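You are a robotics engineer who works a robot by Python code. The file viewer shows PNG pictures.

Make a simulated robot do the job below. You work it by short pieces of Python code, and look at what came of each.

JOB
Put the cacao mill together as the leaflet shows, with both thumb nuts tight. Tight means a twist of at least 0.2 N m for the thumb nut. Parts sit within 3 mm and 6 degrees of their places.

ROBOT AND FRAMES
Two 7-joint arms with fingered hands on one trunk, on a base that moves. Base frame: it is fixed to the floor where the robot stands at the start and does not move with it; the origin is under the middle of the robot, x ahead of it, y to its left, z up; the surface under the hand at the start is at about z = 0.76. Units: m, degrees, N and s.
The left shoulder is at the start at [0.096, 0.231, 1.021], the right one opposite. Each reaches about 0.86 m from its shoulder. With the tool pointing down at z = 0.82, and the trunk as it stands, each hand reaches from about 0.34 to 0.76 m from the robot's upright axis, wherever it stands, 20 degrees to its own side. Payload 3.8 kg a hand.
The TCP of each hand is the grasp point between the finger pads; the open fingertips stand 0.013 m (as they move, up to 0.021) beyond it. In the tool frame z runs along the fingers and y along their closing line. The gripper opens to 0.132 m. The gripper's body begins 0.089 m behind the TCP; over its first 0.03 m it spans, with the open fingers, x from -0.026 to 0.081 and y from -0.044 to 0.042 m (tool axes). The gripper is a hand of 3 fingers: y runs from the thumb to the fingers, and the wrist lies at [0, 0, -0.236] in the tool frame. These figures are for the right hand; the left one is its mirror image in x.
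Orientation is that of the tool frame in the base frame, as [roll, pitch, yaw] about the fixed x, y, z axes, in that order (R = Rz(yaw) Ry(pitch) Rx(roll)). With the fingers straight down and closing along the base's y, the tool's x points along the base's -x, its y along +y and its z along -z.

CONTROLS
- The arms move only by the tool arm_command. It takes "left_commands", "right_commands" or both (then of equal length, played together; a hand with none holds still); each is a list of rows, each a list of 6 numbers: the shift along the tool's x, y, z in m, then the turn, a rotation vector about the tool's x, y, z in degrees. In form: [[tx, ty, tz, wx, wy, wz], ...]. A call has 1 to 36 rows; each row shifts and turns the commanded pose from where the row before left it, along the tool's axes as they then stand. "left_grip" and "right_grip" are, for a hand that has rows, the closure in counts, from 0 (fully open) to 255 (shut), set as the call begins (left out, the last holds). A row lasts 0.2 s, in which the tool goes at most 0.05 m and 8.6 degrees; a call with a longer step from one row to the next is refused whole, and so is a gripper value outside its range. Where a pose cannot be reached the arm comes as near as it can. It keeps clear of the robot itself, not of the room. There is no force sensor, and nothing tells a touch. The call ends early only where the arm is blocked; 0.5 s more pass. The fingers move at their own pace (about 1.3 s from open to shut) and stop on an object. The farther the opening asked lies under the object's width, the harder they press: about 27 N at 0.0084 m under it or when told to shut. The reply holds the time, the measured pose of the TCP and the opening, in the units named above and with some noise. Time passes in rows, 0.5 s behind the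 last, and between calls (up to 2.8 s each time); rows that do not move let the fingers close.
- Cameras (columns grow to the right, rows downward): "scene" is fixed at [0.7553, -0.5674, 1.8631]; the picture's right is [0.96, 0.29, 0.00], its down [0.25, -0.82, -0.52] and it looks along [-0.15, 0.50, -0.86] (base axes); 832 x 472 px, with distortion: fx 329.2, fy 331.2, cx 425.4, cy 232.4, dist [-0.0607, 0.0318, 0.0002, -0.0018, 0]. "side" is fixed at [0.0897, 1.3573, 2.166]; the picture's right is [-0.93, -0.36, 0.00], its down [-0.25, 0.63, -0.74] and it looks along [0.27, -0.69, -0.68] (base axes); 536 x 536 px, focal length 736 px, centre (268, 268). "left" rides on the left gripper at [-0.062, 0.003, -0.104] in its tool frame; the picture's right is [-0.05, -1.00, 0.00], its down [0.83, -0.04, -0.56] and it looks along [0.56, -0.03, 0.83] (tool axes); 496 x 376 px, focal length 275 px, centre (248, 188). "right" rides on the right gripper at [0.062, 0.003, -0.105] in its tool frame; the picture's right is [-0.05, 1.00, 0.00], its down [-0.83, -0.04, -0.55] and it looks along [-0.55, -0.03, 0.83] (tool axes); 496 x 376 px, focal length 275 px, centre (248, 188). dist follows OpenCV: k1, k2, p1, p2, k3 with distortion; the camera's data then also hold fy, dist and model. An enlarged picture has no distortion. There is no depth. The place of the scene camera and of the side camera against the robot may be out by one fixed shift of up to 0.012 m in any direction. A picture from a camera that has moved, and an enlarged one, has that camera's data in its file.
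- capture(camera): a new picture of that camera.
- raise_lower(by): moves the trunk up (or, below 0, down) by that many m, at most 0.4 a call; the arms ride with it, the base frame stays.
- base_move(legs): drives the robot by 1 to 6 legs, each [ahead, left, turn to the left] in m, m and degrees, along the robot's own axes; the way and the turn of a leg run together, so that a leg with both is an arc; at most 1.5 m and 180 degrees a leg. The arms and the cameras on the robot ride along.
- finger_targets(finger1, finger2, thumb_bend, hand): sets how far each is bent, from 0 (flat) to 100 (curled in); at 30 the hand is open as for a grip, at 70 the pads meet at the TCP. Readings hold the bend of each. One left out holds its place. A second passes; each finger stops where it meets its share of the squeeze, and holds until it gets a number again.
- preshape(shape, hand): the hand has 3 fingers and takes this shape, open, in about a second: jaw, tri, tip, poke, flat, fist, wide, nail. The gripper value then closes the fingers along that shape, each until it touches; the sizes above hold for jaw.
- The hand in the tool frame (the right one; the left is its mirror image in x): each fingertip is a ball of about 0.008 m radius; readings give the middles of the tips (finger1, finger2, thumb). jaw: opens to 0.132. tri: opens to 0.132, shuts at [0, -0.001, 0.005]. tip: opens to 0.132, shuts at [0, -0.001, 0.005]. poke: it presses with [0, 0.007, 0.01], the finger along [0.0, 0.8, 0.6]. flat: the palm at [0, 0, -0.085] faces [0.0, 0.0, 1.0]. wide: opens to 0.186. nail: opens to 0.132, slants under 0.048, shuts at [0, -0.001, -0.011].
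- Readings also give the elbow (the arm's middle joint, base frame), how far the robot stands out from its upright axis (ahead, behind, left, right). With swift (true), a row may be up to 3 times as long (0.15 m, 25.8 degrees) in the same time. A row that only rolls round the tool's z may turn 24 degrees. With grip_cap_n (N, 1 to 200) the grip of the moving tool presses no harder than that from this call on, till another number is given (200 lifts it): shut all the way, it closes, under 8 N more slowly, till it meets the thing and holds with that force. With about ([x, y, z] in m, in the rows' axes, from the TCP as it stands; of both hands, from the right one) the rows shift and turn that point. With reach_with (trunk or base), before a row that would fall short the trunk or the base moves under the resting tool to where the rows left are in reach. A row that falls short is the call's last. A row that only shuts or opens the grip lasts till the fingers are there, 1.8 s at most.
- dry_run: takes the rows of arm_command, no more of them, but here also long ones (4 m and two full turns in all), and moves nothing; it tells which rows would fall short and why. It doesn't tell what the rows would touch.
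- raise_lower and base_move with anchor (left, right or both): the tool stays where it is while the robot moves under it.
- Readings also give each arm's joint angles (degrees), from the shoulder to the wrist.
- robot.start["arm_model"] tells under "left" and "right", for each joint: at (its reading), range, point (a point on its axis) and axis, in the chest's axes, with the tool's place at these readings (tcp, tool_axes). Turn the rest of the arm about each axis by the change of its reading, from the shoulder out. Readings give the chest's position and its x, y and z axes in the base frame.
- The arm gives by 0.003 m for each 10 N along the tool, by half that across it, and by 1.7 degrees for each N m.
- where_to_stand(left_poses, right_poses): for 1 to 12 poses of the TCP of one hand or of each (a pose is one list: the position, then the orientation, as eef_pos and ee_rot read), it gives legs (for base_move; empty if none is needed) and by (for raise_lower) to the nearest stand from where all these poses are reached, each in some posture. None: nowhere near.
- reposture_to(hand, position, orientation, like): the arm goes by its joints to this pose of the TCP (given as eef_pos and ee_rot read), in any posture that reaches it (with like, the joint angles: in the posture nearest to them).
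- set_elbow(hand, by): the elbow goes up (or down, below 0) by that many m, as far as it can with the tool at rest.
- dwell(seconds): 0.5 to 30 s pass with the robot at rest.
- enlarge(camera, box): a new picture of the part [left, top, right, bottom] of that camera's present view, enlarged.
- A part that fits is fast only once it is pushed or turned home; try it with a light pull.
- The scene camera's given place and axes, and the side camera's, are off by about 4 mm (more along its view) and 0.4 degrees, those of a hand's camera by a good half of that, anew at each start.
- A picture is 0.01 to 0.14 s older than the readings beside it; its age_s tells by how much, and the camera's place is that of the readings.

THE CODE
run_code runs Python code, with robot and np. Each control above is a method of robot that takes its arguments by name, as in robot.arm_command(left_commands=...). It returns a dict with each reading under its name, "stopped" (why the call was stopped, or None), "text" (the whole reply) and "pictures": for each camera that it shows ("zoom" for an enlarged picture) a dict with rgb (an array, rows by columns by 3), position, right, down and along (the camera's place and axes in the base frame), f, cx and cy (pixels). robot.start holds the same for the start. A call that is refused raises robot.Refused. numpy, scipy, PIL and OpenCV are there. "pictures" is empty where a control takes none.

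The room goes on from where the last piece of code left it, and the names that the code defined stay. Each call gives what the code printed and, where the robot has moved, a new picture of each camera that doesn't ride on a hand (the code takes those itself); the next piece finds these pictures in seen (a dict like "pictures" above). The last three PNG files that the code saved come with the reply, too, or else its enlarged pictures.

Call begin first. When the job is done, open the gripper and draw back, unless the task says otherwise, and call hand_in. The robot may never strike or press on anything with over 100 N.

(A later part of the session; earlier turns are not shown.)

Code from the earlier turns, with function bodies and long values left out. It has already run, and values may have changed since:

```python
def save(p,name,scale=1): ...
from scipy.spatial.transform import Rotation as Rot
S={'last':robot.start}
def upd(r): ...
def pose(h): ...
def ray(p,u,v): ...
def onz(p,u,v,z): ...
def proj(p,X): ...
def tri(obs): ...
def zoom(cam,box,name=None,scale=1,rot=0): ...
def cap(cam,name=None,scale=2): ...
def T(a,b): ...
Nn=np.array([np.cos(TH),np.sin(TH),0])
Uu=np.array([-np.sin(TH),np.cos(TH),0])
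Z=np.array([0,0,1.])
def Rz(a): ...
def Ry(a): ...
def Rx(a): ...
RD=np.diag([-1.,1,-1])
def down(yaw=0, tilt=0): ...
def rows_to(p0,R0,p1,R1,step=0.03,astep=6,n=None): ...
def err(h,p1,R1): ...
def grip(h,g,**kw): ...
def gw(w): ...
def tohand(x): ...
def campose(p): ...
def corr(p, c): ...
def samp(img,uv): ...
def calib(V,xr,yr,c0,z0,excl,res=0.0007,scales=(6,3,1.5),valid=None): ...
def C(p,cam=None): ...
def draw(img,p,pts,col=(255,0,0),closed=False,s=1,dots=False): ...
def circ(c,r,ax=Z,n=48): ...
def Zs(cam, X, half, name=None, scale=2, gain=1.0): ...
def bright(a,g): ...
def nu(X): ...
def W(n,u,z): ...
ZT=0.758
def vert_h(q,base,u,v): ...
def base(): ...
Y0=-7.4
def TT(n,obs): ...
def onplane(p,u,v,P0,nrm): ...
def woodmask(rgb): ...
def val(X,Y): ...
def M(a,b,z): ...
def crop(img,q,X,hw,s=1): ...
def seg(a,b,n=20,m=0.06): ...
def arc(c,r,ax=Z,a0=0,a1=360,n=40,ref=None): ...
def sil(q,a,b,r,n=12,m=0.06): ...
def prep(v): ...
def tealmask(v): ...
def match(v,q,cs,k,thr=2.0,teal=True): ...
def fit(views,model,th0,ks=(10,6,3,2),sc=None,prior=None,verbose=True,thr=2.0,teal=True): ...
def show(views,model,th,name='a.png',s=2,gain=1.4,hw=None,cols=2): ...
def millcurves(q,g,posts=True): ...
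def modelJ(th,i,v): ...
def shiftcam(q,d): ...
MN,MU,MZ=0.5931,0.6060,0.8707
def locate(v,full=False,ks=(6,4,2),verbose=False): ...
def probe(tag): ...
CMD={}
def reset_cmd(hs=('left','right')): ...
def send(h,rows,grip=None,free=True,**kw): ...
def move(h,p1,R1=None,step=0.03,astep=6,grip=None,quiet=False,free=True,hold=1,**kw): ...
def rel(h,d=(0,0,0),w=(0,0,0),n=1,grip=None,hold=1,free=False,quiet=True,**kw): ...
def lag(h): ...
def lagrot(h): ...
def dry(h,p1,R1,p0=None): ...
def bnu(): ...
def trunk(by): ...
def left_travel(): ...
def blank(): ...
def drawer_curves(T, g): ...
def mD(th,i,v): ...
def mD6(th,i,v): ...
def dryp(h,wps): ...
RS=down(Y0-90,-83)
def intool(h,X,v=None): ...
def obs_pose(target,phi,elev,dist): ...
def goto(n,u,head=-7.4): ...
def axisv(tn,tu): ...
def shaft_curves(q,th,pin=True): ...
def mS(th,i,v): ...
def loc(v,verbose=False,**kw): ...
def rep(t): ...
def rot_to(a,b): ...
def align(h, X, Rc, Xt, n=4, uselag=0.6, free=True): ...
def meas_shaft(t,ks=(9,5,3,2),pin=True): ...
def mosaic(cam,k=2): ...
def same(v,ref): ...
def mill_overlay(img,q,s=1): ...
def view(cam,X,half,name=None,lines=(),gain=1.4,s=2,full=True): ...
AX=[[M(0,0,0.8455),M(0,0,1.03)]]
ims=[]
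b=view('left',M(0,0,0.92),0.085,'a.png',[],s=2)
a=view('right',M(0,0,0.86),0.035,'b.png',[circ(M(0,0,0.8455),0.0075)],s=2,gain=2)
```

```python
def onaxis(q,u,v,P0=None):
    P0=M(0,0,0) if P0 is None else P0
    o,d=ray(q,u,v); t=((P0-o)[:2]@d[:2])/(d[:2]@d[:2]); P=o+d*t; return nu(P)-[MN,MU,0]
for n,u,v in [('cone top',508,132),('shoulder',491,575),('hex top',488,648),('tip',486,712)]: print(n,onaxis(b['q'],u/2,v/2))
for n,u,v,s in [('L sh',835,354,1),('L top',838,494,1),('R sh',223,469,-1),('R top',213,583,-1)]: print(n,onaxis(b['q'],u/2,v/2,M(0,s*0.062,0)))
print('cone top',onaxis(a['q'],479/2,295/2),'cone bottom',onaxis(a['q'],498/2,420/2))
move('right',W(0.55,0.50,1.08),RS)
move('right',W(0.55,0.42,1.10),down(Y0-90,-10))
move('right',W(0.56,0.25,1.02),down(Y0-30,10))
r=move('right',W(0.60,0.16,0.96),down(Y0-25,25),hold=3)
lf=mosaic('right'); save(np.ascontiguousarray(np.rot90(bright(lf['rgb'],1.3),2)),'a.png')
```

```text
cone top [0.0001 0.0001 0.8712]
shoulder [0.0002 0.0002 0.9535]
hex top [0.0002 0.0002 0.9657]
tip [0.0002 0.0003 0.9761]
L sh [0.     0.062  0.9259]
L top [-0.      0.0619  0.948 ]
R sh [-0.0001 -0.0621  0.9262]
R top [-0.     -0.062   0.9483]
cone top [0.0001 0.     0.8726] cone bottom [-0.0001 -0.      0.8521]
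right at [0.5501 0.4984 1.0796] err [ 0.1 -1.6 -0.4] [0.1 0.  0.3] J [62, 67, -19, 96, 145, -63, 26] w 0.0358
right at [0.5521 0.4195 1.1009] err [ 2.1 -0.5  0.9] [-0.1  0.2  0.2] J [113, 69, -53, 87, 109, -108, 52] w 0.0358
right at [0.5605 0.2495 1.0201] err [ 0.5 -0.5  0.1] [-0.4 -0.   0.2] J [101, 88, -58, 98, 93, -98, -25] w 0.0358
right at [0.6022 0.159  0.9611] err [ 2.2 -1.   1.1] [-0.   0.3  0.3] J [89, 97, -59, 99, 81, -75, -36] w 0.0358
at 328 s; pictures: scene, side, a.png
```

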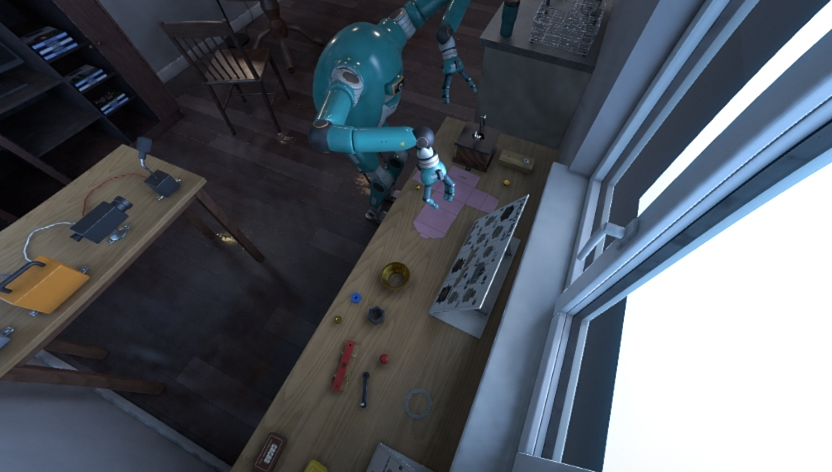

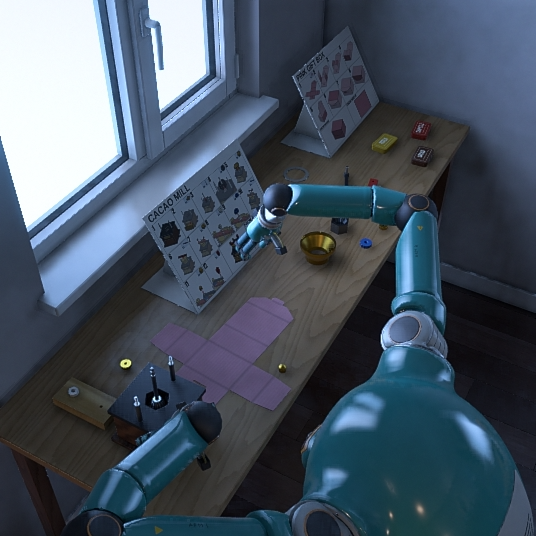

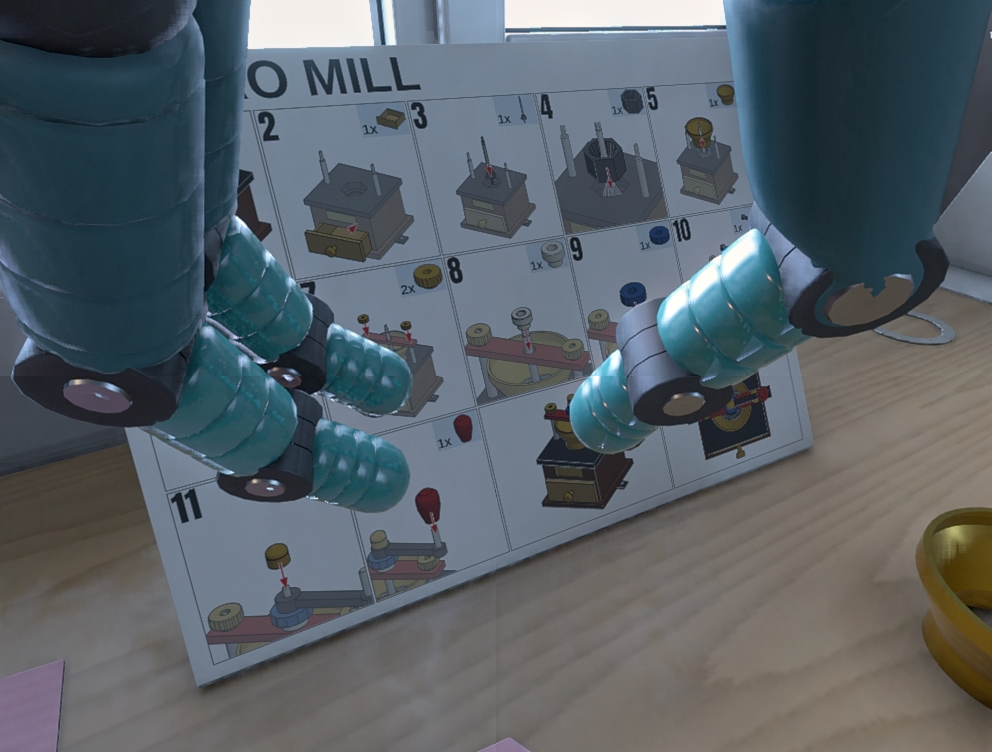

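```python
grip('right',0); rel('right',hold=3)
def zr(box,name):
    l,t,r_,b_=box; return zoom('right',[496-r_/2,376-b_/2,496-l/2,376-t/2],name,1.7,2)
zr([520,80,730,240],'a.png'); zr([190,470,490,690],'b.png'); zr([510,350,790,560],'c.png')
```

```text
at 330 s; pictures: scene, side, a.png, b.png, c.png
```

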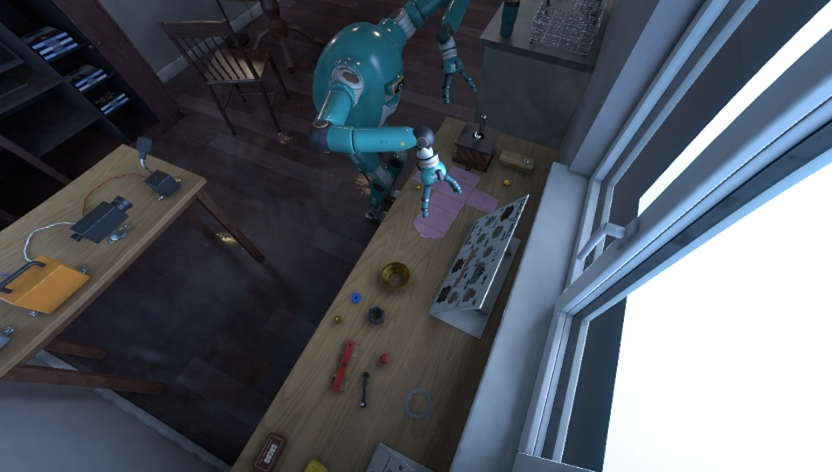

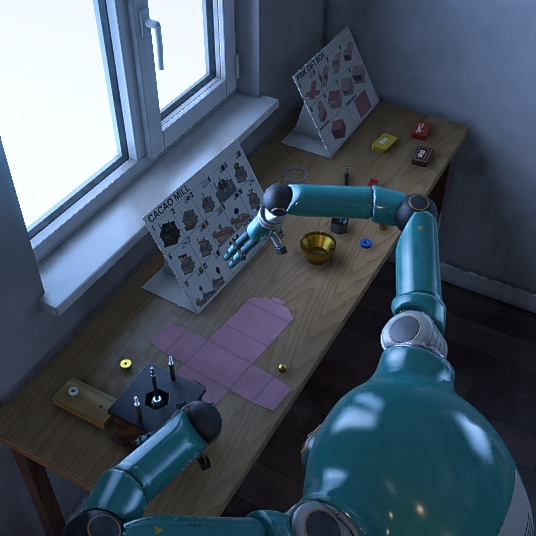

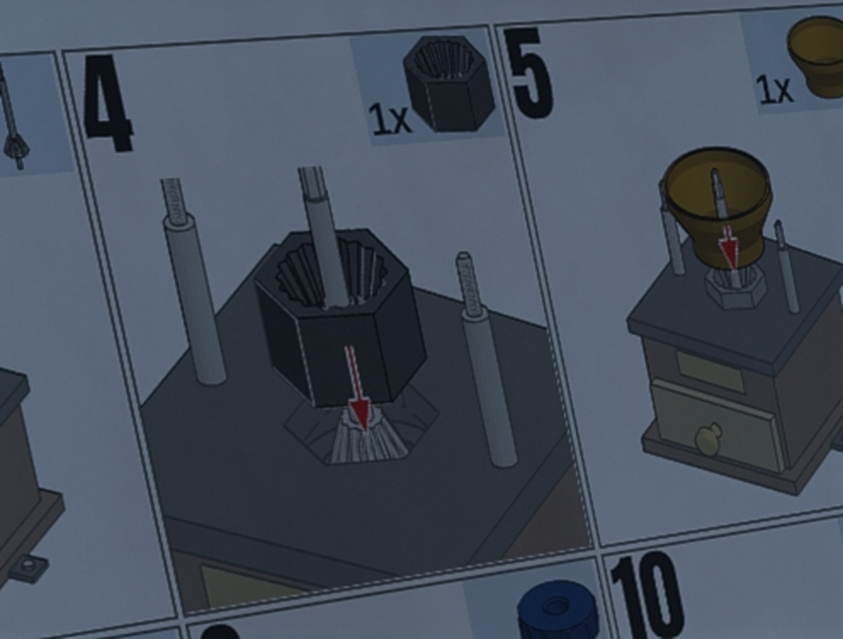

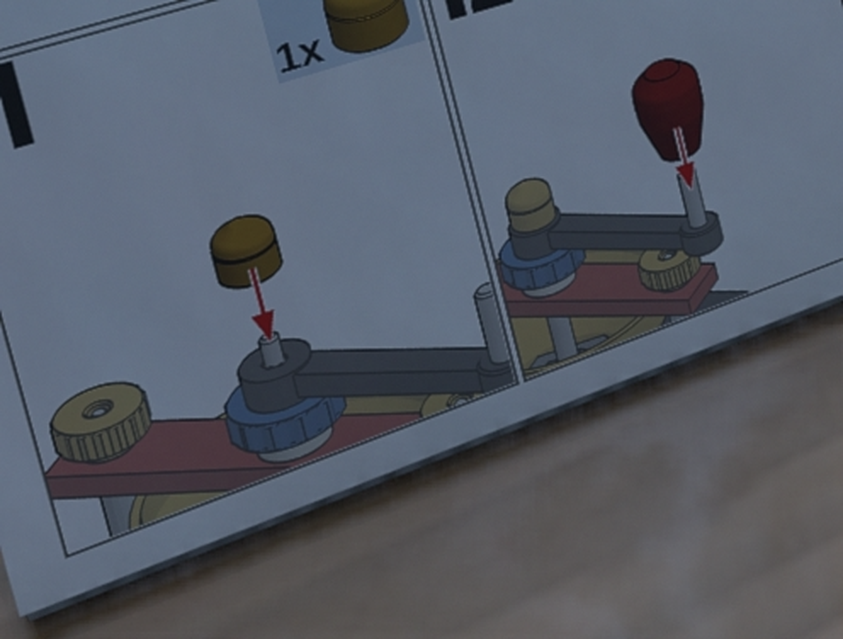

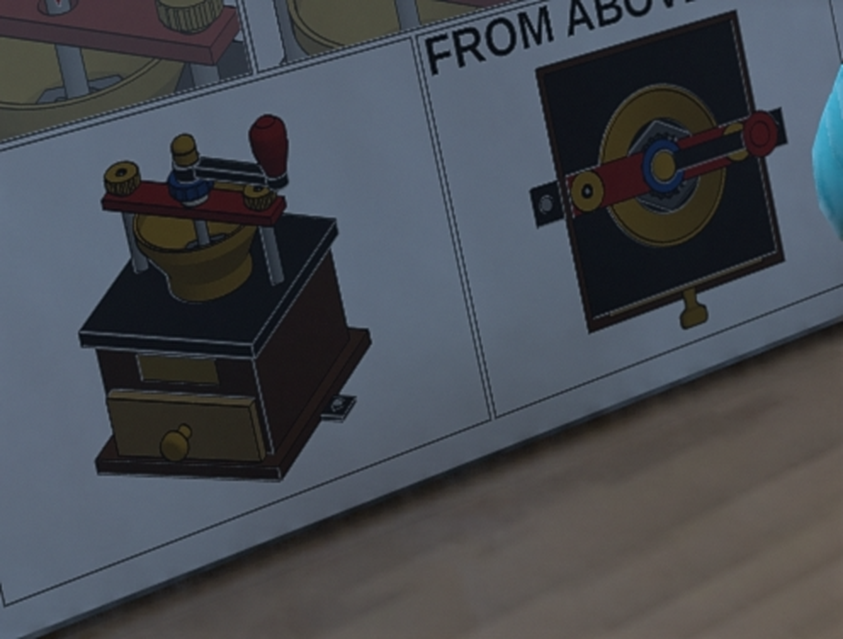

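```python
def left_travel():
    b=bnu(); p=nu(CMD['left'][0])
    move('left',W(min(p[0],b[0]+0.45),max(p[1],b[1]+0.16),max(p[2],1.04)),down(Y0+100,-33),quiet=True)
    move('left',W(b[0]+0.40,b[1]+0.28,1.13),down(Y0+90,-30),quiet=True)
def right_travel(R=None,z=1.10):
    b=bnu(); move('right',W(b[0]+0.45,b[1]-0.22,z),R,quiet=True,step=0.025)
left_travel(); right_travel(down(Y0,5))
goto(0.04,-0.08)
move('right',W(0.50,-0.228,0.93),down(Y0,-10),hold=3)
r1=Zs('right',W(0.536,-0.228,0.785),0.05,'a.png',2,1.6)
move('right',W(0.52,-0.27,0.85),down(Y0+60,10),hold=3)
r2=Zs('right',W(0.536,-0.228,0.778),0.05,'b.png',2,1.6)
```

```text
base [ 0.0419 -0.0732] -7.4 stopped None t 344.0
right at [ 0.5018 -0.2284  0.9306] err [ 1.8 -0.4  0.6] [ 0.1 -0.3 -0.1] J [108, 63, -70, 102, 106, -96, -24] w 0.1316
right at [ 0.5189 -0.2695  0.8501] err [-1.1  0.5  0.1] [-0.3  0.1  0.1] J [92, 75, -68, 115, 89, -74, -88] w 0.1316
at 349 s; pictures: scene, side, a.png, b.png
```

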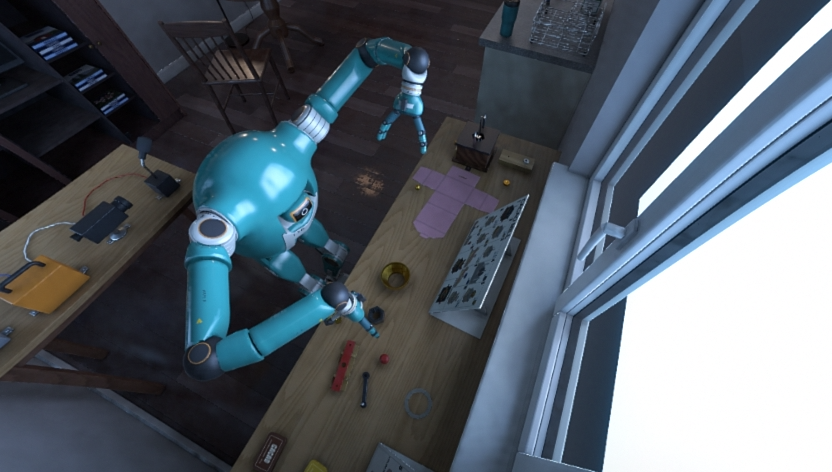

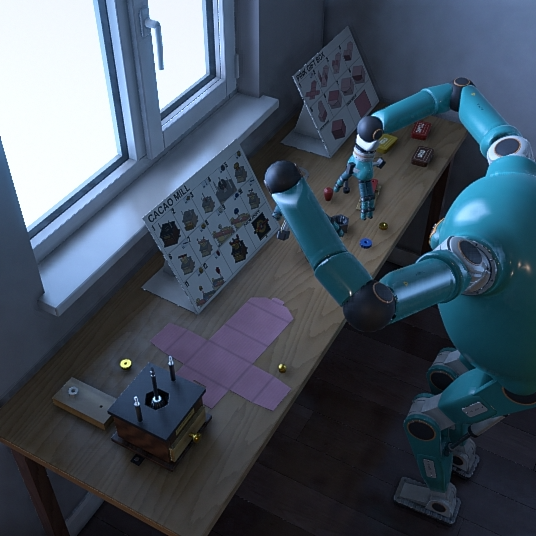

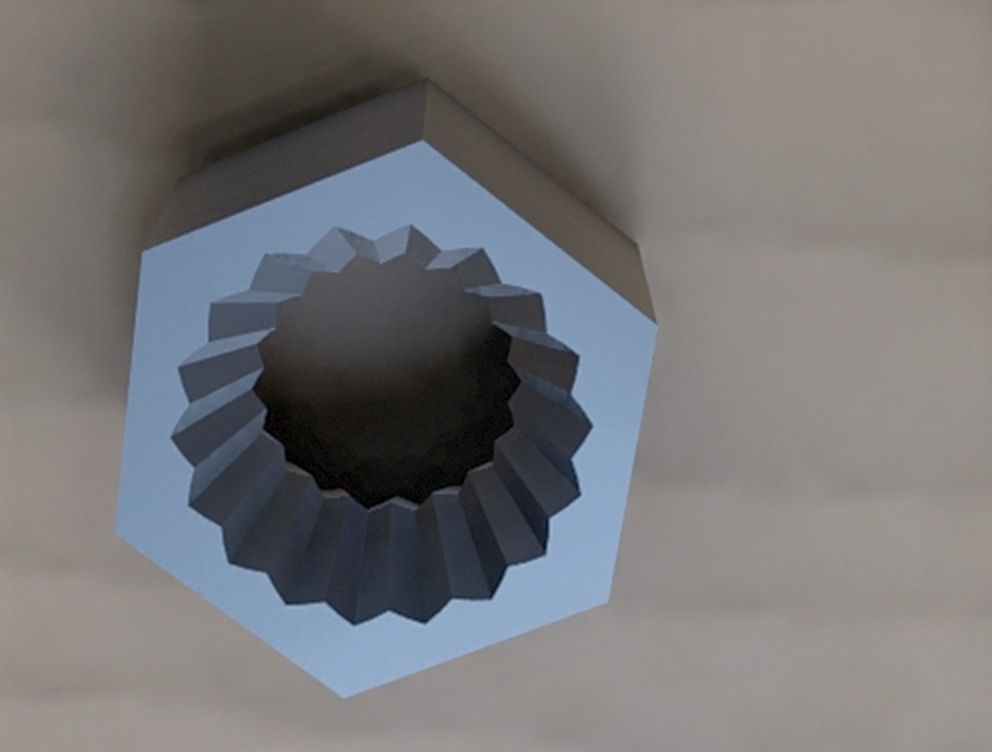

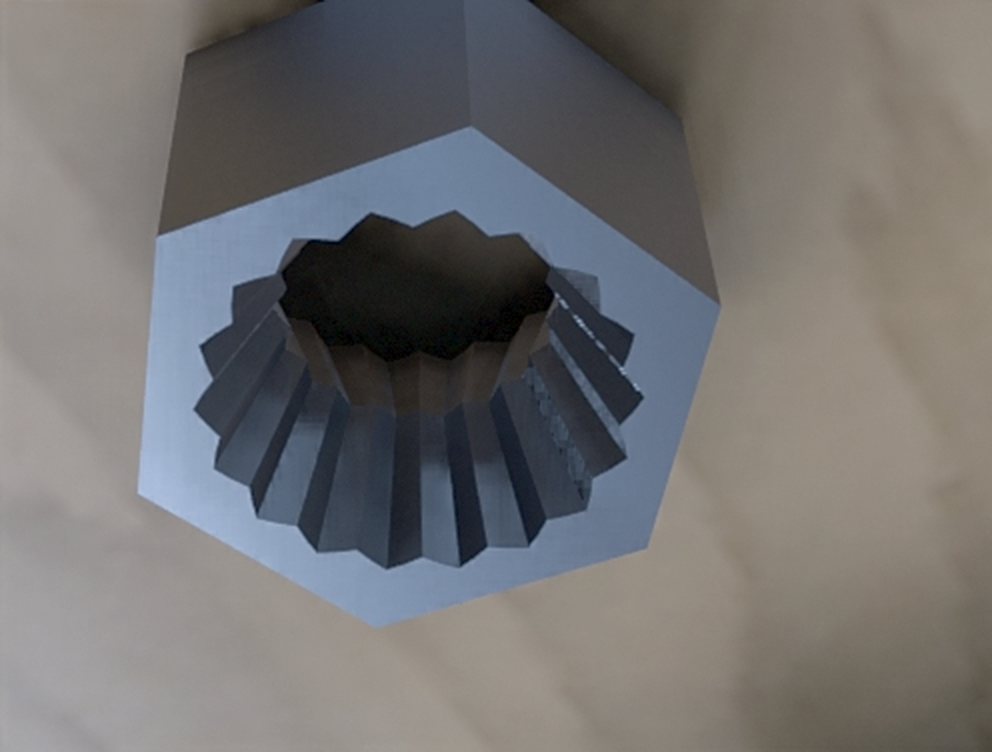

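```python
q1,q2=C(r1),C(r2)
pts=[TT('v',[(q1,*p,2),(q2,*s,2)]) for p,s in [((142,250),(471,126)),((423,139),(720,305)),((657,324),(648,549)),((608,602),(380,628)),((345,698),(137,493)),((114,535),(156,236))]]
c=np.mean(pts,0); print(nu(c),[round(np.linalg.norm(p-c),4) for p in pts],[round(np.degrees(np.arctan2(*nu(p-c)[[1,0]]))%60,1) for p in pts])
def hexpts(c,rad,ang,ax=Z):
    R=rot_to(Z,ax); return [np.array(c)+R@(rad*(np.cos(ang+k*np.pi/3)*Nn+np.sin(ang+k*np.pi/3)*Uu)) for k in range(7)]
def mH(th,i,v):
    P=hexpts(W(*th[:3]),th[4],th[3]); return C(v),[seg(P[k],P[k+1],14) for k in range(6)]
a0=np.radians(np.degrees(np.arctan2(*nu(pts[0]-c)[[1,0]]))%60)
tH=fit([r1,r2],mH,np.r_[nu(c),a0,np.mean([np.linalg.norm(p-c) for p in pts])],ks=(10,6,3)); print(tH,np.degrees(tH[3]))
print('bottom vertex',nu(onz(q1,428/2,79/2,ZT)),nu(onz(q2,187/2,54/2,ZT)))
```

```text
v [ 0.519  -0.2609  0.7935] [0.21 0.21]
v [ 0.51   -0.2334  0.793 ] [0.18 0.18]
v [ 0.529  -0.2119  0.7937] [0.14 0.14]
v [ 0.5572 -0.2174  0.7938] [0.39 0.39]
v [ 0.5669 -0.2448  0.7932] [0.2 0.2]
v [ 0.5477 -0.2667  0.7932] [0.41 0.41]
[ 0.5383 -0.2392  0.7934] [np.float64(0.029), np.float64(0.0289), np.float64(0.0289), np.float64(0.0288), np.float64(0.0292), np.float64(0.029)] [np.float64(48.4), np.float64(48.4), np.float64(48.9), np.float64(49.0), np.float64(48.9), np.float64(48.8)]
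fit: n [84, 84] med px [0.17, 1.58]
[ 0.5386 -0.2392  0.7933  0.8476  0.029 ] 48.56297129891059
bottom vertex [ 0.511  -0.2336  0.758 ] [ 0.5482 -0.2656  0.758 ]
at 349 s; pictures: none, as the robot has not moved
```

```python
def settle(h,p,R=None,tol=0.7,tries=5):
    # repeat the last bit of a move until the reading lies near the aim
    for i in range(tries):
        e=nu(pose(h)[0]-p)*1000
        if np.hypot(e[0],e[1])<tol and abs(e[2])<1.5*tol: break
        move(h,p+np.array([0,0,0.0003*(-1)**i]),R,quiet=True,hold=2)
    print(h,'settled',np.round(nu(pose(h)[0]-p)*1000,1),i)
RG=down(Y0-11.4,0)
move('right',W(0.5385,-0.2392,0.86),RG,grip=gw(0.075))
P=W(0.5385,-0.2392,0.7905)
move('right',P,RG,step=0.01); settle('right',P)
r=grip('right',255,grip_cap_n=20); r=rel('right',hold=3,quiet=False); print(r['right_fingertips'])
rel('right',(0,0,0.03),n=6,free=True); rel('right',(0,0,0.06),n=4,free=True,quiet=False)
g1v=Zs('right',pose('right')[0]-Z*0.005,0.06,'a.png',2,1.5)
```

```text
right at [ 0.5385 -0.2387  0.859 ] err [ 0.   0.5 -1. ] [0.1 0.1 0.1] J [99, 62, -70, 104, 90, -87, -14] w 0.0748
right at [ 0.5388 -0.2368  0.7906] err [0.3 2.4 0.1] [0.1 0.1 0.2] J [93, 59, -74, 102, 84, -80, -14] w 0.0748
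right settled [-0.2  0.   0.6] 4
right at [ 0.5383 -0.2392  0.7906] lag [-0.2  0.  -0.2] w 0.0448
[[0.0125, 0.0314, 0.0047], [-0.0117, 0.0309, 0.0051], [0.0, -0.0314, 0.0039]]
right at [ 0.5387 -0.2389  0.8795] lag [ 0.4  0.1 -0.9] w 0.0448
at 363 s; pictures: scene, side, a.png
```

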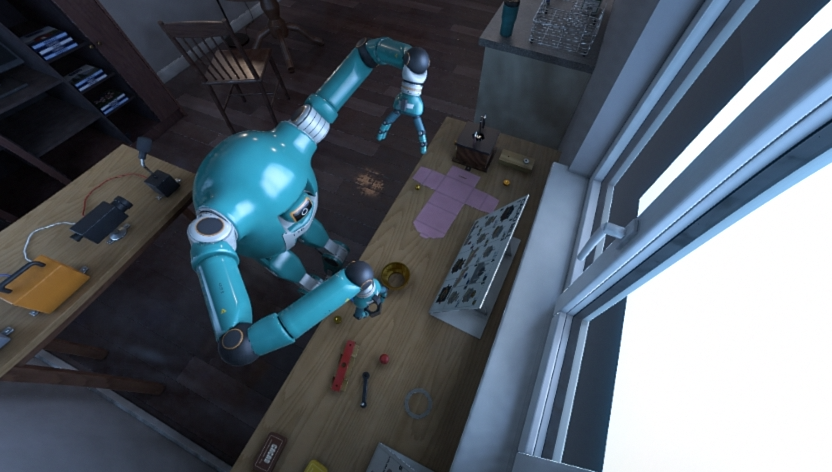

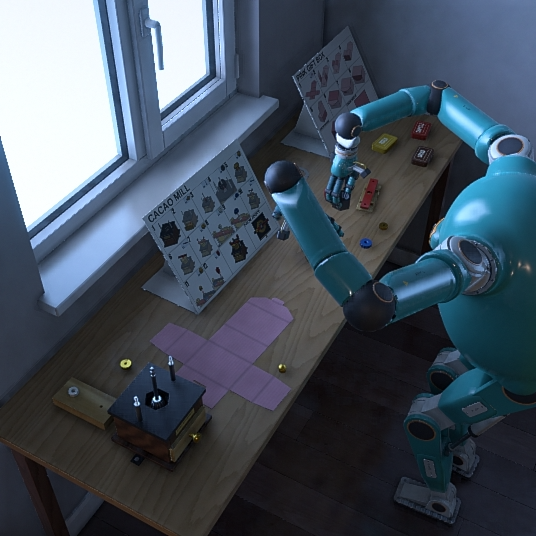

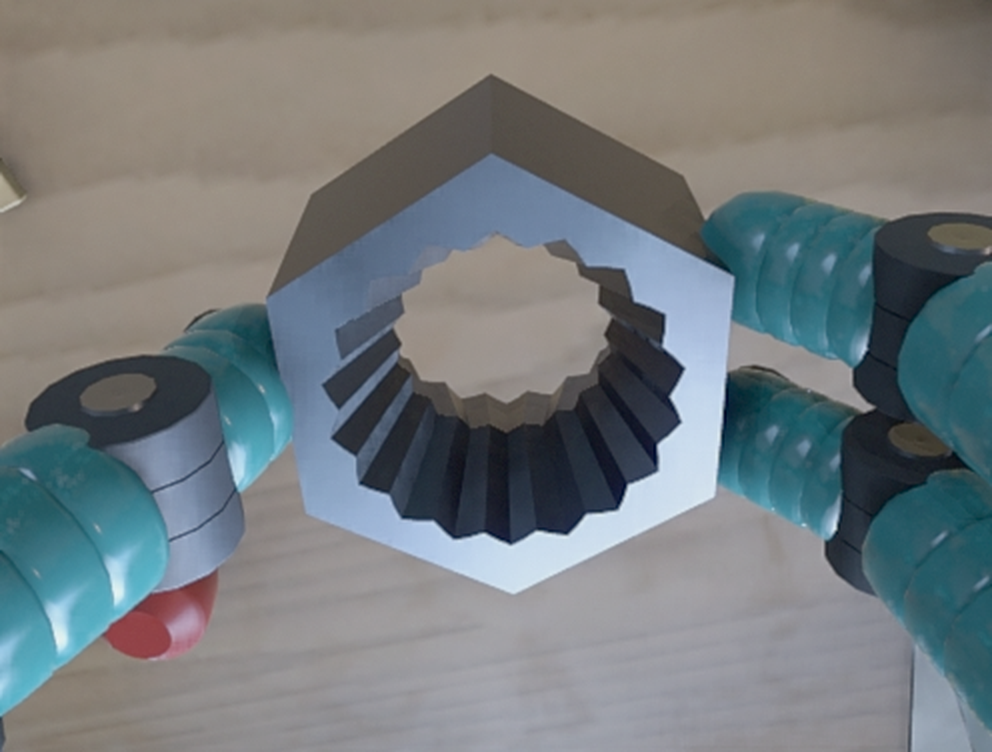

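```python
def ring_curves(q,o,R,rad=0.029,h=0.0353):
    top=[o+R@np.array([rad*np.cos(k*np.pi/3),rad*np.sin(k*np.pi/3),0]) for k in range(7)]; dz=R[:,2]*h; cs=[]
    vis=[((top[k]+top[k+1])/2-o)@(q['position']-top[k])>0.0002 for k in range(6)]
    for k in range(6):
        cs.append(seg(top[k],top[k+1],12))
        if vis[k]: cs.append(seg(top[k]-dz,top[k+1]-dz,12))
        if vis[k]!=vis[k-1]: cs.append(seg(top[k],top[k]-dz,12))
    return cs
def inhand_fit(v,curves,o_t,R_t,ks=(10,6,3,2),prior=(.003,.05),name=None,**kw):
    # o_t,R_t: part frame in the tool frame
    p,R=v['tcp']; q=C(v)
    def m(th,i,vv): return q,curves(q,p+R@(o_t+th[:3]),R@Rot.from_rotvec(th[3:6]).as_matrix()@R_t)
    c0=m(np.zeros(6),0,v)[1]
    th=fit([v],m,np.zeros(6),ks=ks,prior=[prior[0]]*3+[prior[1]]*3,**kw)
    o=o_t+th[:3]; Rn=Rot.from_rotvec(th[3:6]).as_matrix()@R_t
    print('in hand mm',np.round(o*1000,2),'turn',np.round(np.degrees(th[3:6]),2))
    if name: show([v],m,th,name,s=1.5)
    return o,Rn
oT,RT=inhand_fit(g1v,ring_curves,np.array([0,0,-0.0027]),RD.copy())
RM=down(Y0+60,0)
right_travel(RM,1.08)
goto(0.05,0.63)
move('right',M(0,0,1.06),RM,step=0.02)
move('right',M(0,0,1.02),RM,step=0.01)
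OBS=obs_pose(M(0,0,0.925),35,18,0.29)
move('left',W(0.47,0.80,1.05),down(Y0+110,-36),quiet=True)
move('left',*OBS,hold=3)
a=view('right',M(0,0,0.96),0.09,None,AX,s=1.5); b=view('left',M(0,0,0.95),0.11,None,AX,s=1.5)
save(np.hstack([a['img'],b['img']]),'a.png')
```

```text
fit: n [99] med px [0.19]
in hand mm [ 0.16  0.93 -1.99] turn [ 0.61 -1.16  0.37]
base [0.0463 0.6392] -7.2 stopped None t 372.3
right at [0.5936 0.6057 1.0592] err [ 0.5 -0.3 -0.8] [ 0.2 -0.1  0.1] J [129, 41, -73, 70, 105, -102, -89] w 0.0448
right at [0.5946 0.6056 1.0193] err [ 1.5 -0.4 -0.7] [ 0.1 -0.   0.1] J [125, 41, -73, 75, 103, -99, -87] w 0.0448
left at [0.5028 0.7425 0.9705] err [ 0.5  1.6 -1.1] [-0.1 -0.2 -0. ] J [134, 85, -104, 134, -91, 37, 114] w 0.1314
at 380 s; pictures: scene, side, a.png
```

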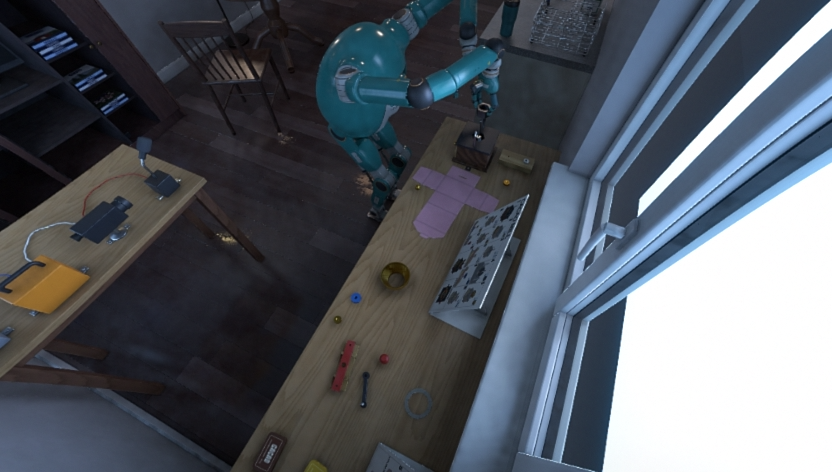

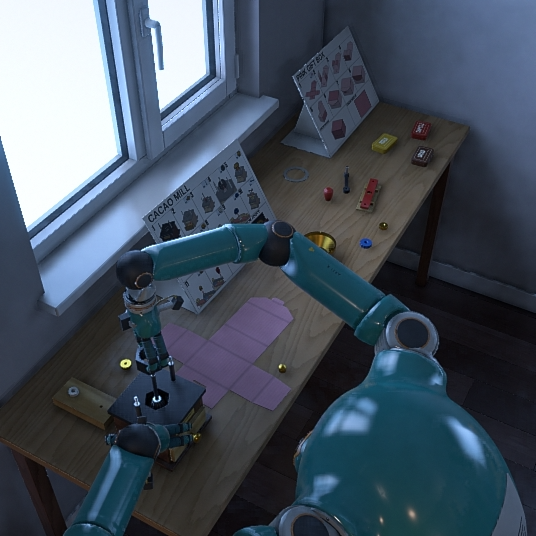

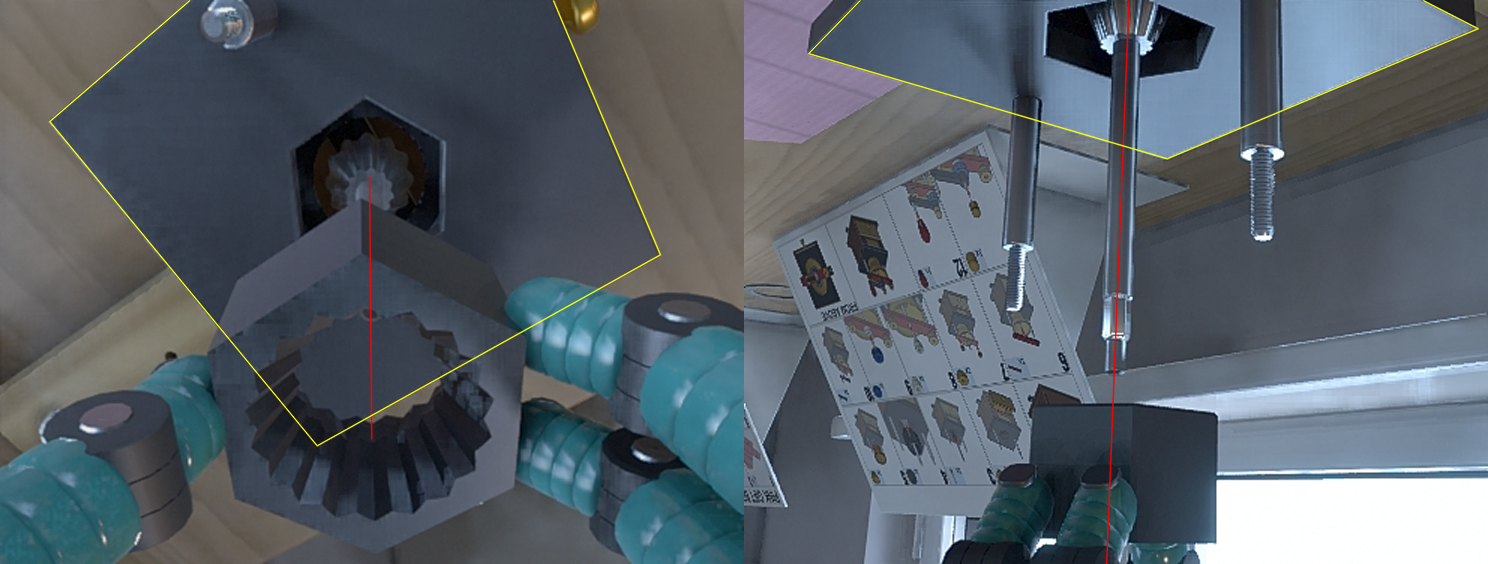

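```python
RN=Rz(Y0)
def shot(cam,X,half):
    v=Zs(cam,X,half); f=Zs(cam,M(0,0,0.885),0.125); loc(f,ks=(7,4,2)); return same(v,f)
def part_now(h,oT,RT):
    p,R=pose(h); return p+R@oT,R@RT
def measure(curves,oT,RT,half=0.06,dz=0.0,ks=(8,5,3,2),prior=(.003,.03),name='a.png',cams=('right','left'),h='right',lines=(),s=1.5,gain=1.4,**kw):
    o0,R0=part_now(h,oT,RT); vs=[shot(c,o0+Z*dz,half) for c in cams]
    o0=o0+W(*vs[0]['d'][:3])*(cams[0]==h)
    def m(th,i,v): return v['q'],curves(v['q'],o0+W(*th[:3]),Rot.from_rotvec(W(*th[3:6])).as_matrix()@R0)
    th=fit(vs,m,np.zeros(6),ks=ks,prior=[prior[0]]*3+[prior[1]]*3,**kw)
    o=o0+W(*th[:3]); R=Rot.from_rotvec(W(*th[3:6])).as_matrix()@R0
    print('part',np.round((nu(o)-[MN,MU,0])*1000,2),'tilt',np.round(np.degrees(nu(R[:,2])[:2]),2),'yaw',round(np.degrees(np.arctan2(*nu(R[:,0])[[1,0]])),2),'| fit moved',np.round(th[:3]*1000,1),np.round(np.degrees(th[3:]),1),'lag',np.round(lag(h),1),'camshift',[np.round(v['d'][:3]*1000,1) for v in vs])
    if name: show(vs,m,th,name,s=s,gain=gain)
    S['vs']=vs
    return o,R
rel('right',(-0.001,-0.001,-0.02),n=4,free=True)
rel('right',(0,0,-0.085),n=12,free=True,quiet=False)
o,R=measure(ring_curves,oT,RT,0.065,-0.02)
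```

```text
right at [0.5933 0.6044 0.9138] lag [ 0.4 -0.2 -0.7] w 0.0444
fit: n [82, 29] med px [0.38, 0.45]
part [ -0.34   0.36 917.26] tilt [-0.99 -0.42] yaw 59.75 | fit moved [-0.3  0.2  1.9] [-0.5  0.2  0. ] lag [ 0.4 -0.2 -0.7] camshift [array([ 0.6,  1.4, -0.4]), array([-1.4,  0.7,  0.8])]
at 384 s; pictures: scene, side, a.png
```

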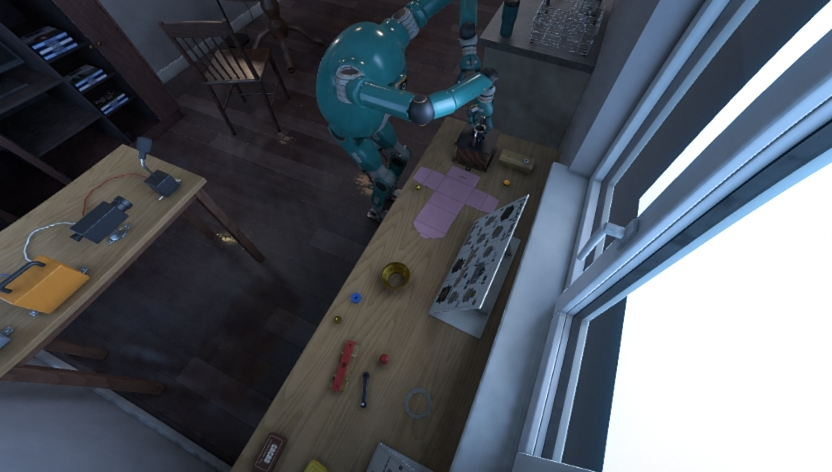

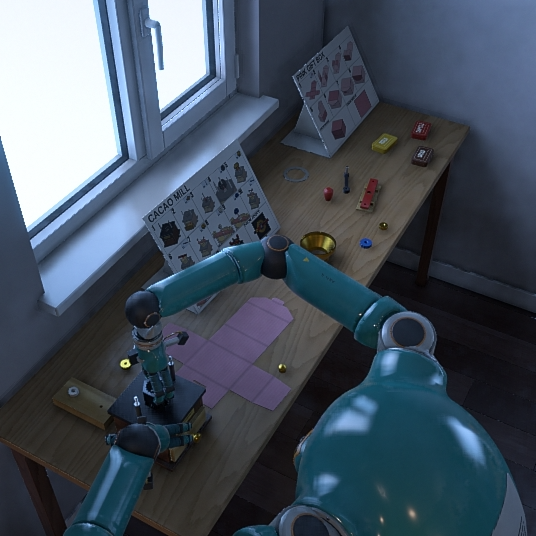

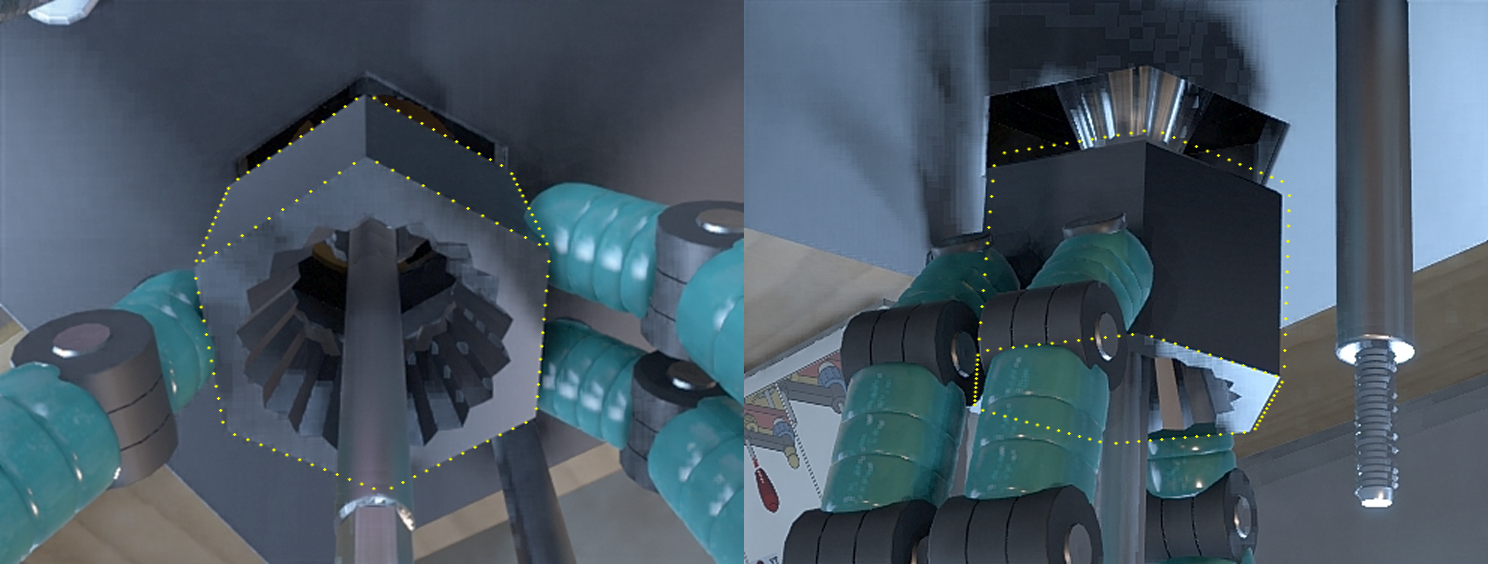

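```python
_rc=ring_curves
ring_curves=lambda q,o,R:_rc(q,o,R,0.029,0.0338)
o,R=measure(ring_curves,oT,RT,0.065,-0.02,name=None)
align('right',o,Rz(Y0+60)@R.T,M(0,0,0.9085),n=4)
o,R=measure(ring_curves,oT,RT,0.065,-0.02)
```

```text
fit: n [71, 70] med px [0.49, 0.53]
part [ -0.73   0.21 917.8 ] tilt [0.01 0.69] yaw 60.23 | fit moved [-0.7  0.1  2.4] [-1.6  1.2  0.5] lag [ 0.4 -0.2 -0.7] camshift [array([ 0.6,  1.4, -0.4]), array([-1.3,  0.7,  0.8])]
Traceback (most recent call last):
  File "code61", line 8, in measure
    o0,R0=part_now(h,oT,RT); vs=[shot(c,o0+Z*dz,half) for c in cams]
                                 ~~~~^^^^^^^^^^^^^^^^
  File "code61", line 4, in shot
    v=Zs(cam,X,half); f=Zs(cam,M(0,0,0.885),0.125); loc(f,ks=(7,4,2)); return same(v,f)
                        ~~^^^^^^^^^^^^^^^^^^^^^^^^
  File "code11", line 7, in Zs
    z=zoom(cam,[round(u-hw),round(v-hh),round(u+hw),round(v+hh)]); z['cam']=cam
  File "code2", line 34, in zoom
    p=robot.enlarge(camera=cam,box=[int(b) for b in box])['pictures']['zoom']
      ~~~~~~~~~~~~~^^^^^^^^^^^^^^^^^^^^^^^^^^^^^^^^^^^^^^
Refused: -6 is not a number from 0 to 496
at 385 s; pictures: scene, side, 669_zoom.png, 671_zoom.png, 674_zoom.png
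```

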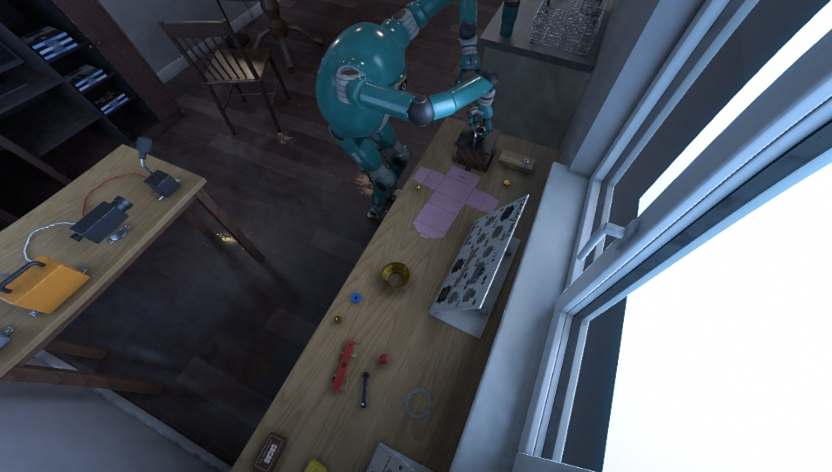

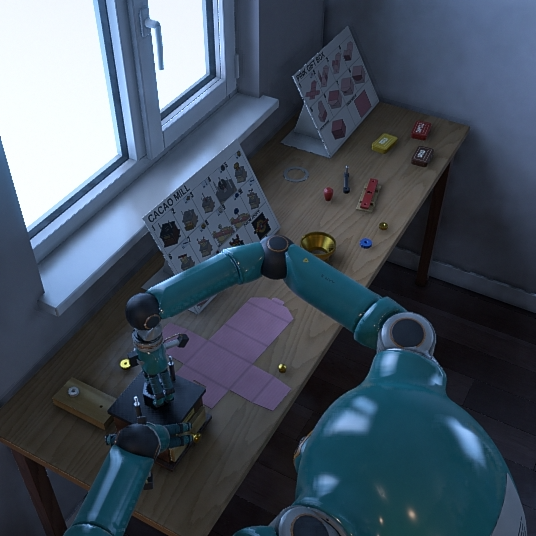

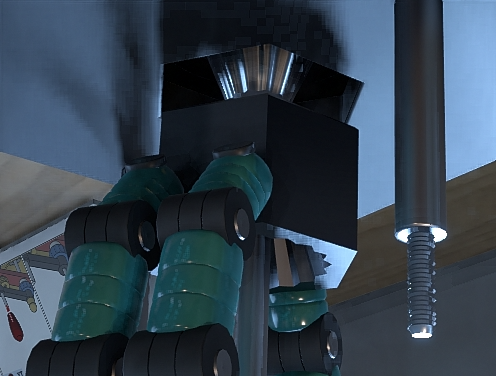

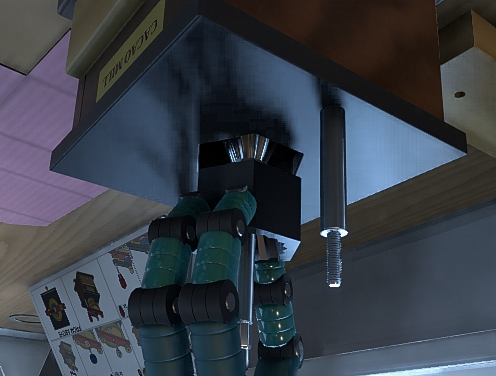

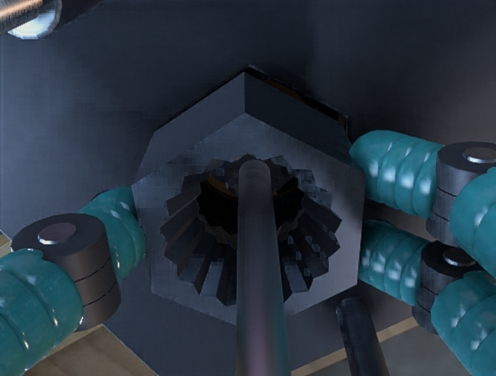

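```python
def Zs(cam,X,half,name=None,scale=2,gain=1.0):
    p=cap(cam); q=C(p,cam); uv=proj(q,X); d=(np.array(X)-q['position'])@q['along']
    H,W_=p['rgb'].shape[:2]; hw=min(max(half*p['f']/d,W_/12),W_/2); hh=hw*H/W_
    u=np.clip(uv[0],hw,W_-hw);v=np.clip(uv[1],hh,H-hh)
    z=zoom(cam,[max(0,round(u-hw)),max(0,round(v-hh)),min(W_,round(u+hw)),min(H,round(v+hh))]); z['cam']=cam
    if cam in('left','right'): z['tcp']=pose(cam)
    if name: save(bright(z['rgb'],gain),name,scale)
    return z
o,R=measure(ring_curves,oT,RT,0.055,-0.02,gain=1.9)
```

```text
fit: n [75, 70] med px [0.5, 0.43]
part [  0.66  -0.82 908.45] tilt [0.45 0.1 ] yaw 59.43 | fit moved [0.1 1.9 2.4] [-1.4  1.5  0.3] lag [-0.9 -1.6  1.4] camshift [array([ 1.6,  0.2, -2.1]), array([-1.4,  0.8,  0.9])]
at 385 s; pictures: a.png
```

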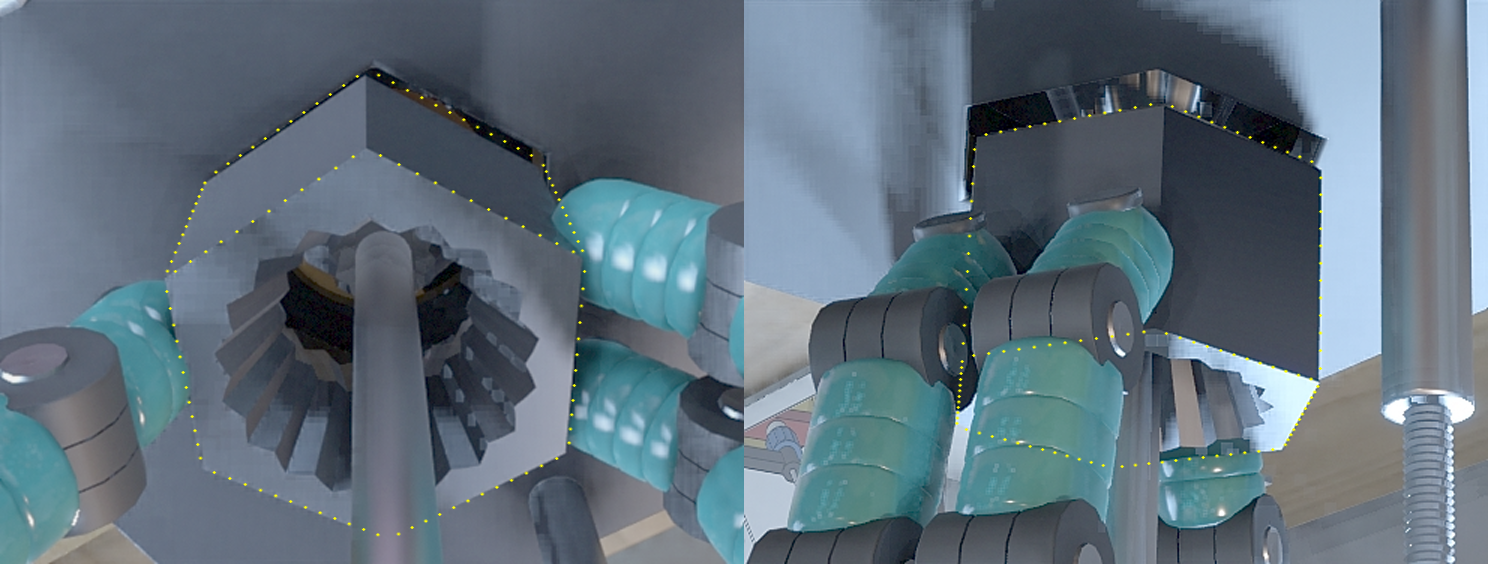

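```python
rel('right',(-0.0008,0.0001,-0.002),(0,0,0.3),n=3,quiet=False)
rel('right',(0,0,-0.004),n=4,quiet=False)
print(nu(CMD['right'][0]))
if lag('right')[2]<2.2:
    rel('right',(0,0,0.8945-CMD['right'][0][2]),n=4,quiet=False)
o,R=measure(ring_curves,oT,RT,0.055,-0.01,gain=1.9)
c=Zs('left',M(0,0,0.96),0.07,'b.png',1.2,1.5)
```

```text
right at [0.5917 0.6044 0.9021] lag [-1.4 -0.  -0.7] w 0.0444
right at [0.5923 0.6043 0.8995] lag [-0.7 -0.1  0.7] w 0.0443
[0.593  0.6045 0.8988]
right at [0.5925 0.6044 0.8949] lag [-0.6 -0.   0.4] w 0.0443
fit: n [78, 36] med px [0.28, 0.54]
part [  0.62   0.59 896.79] tilt [-0.1  -1.98] yaw 60.02 | fit moved [0.8 0.5 1. ] [0.7 0.8 0.4] lag [-0.6 -0.   0.4] camshift [array([ 1.3,  1.4, -1.1]), array([-1.3,  0.7,  0.8])]
at 389 s; pictures: scene, side, a.png, b.png
```

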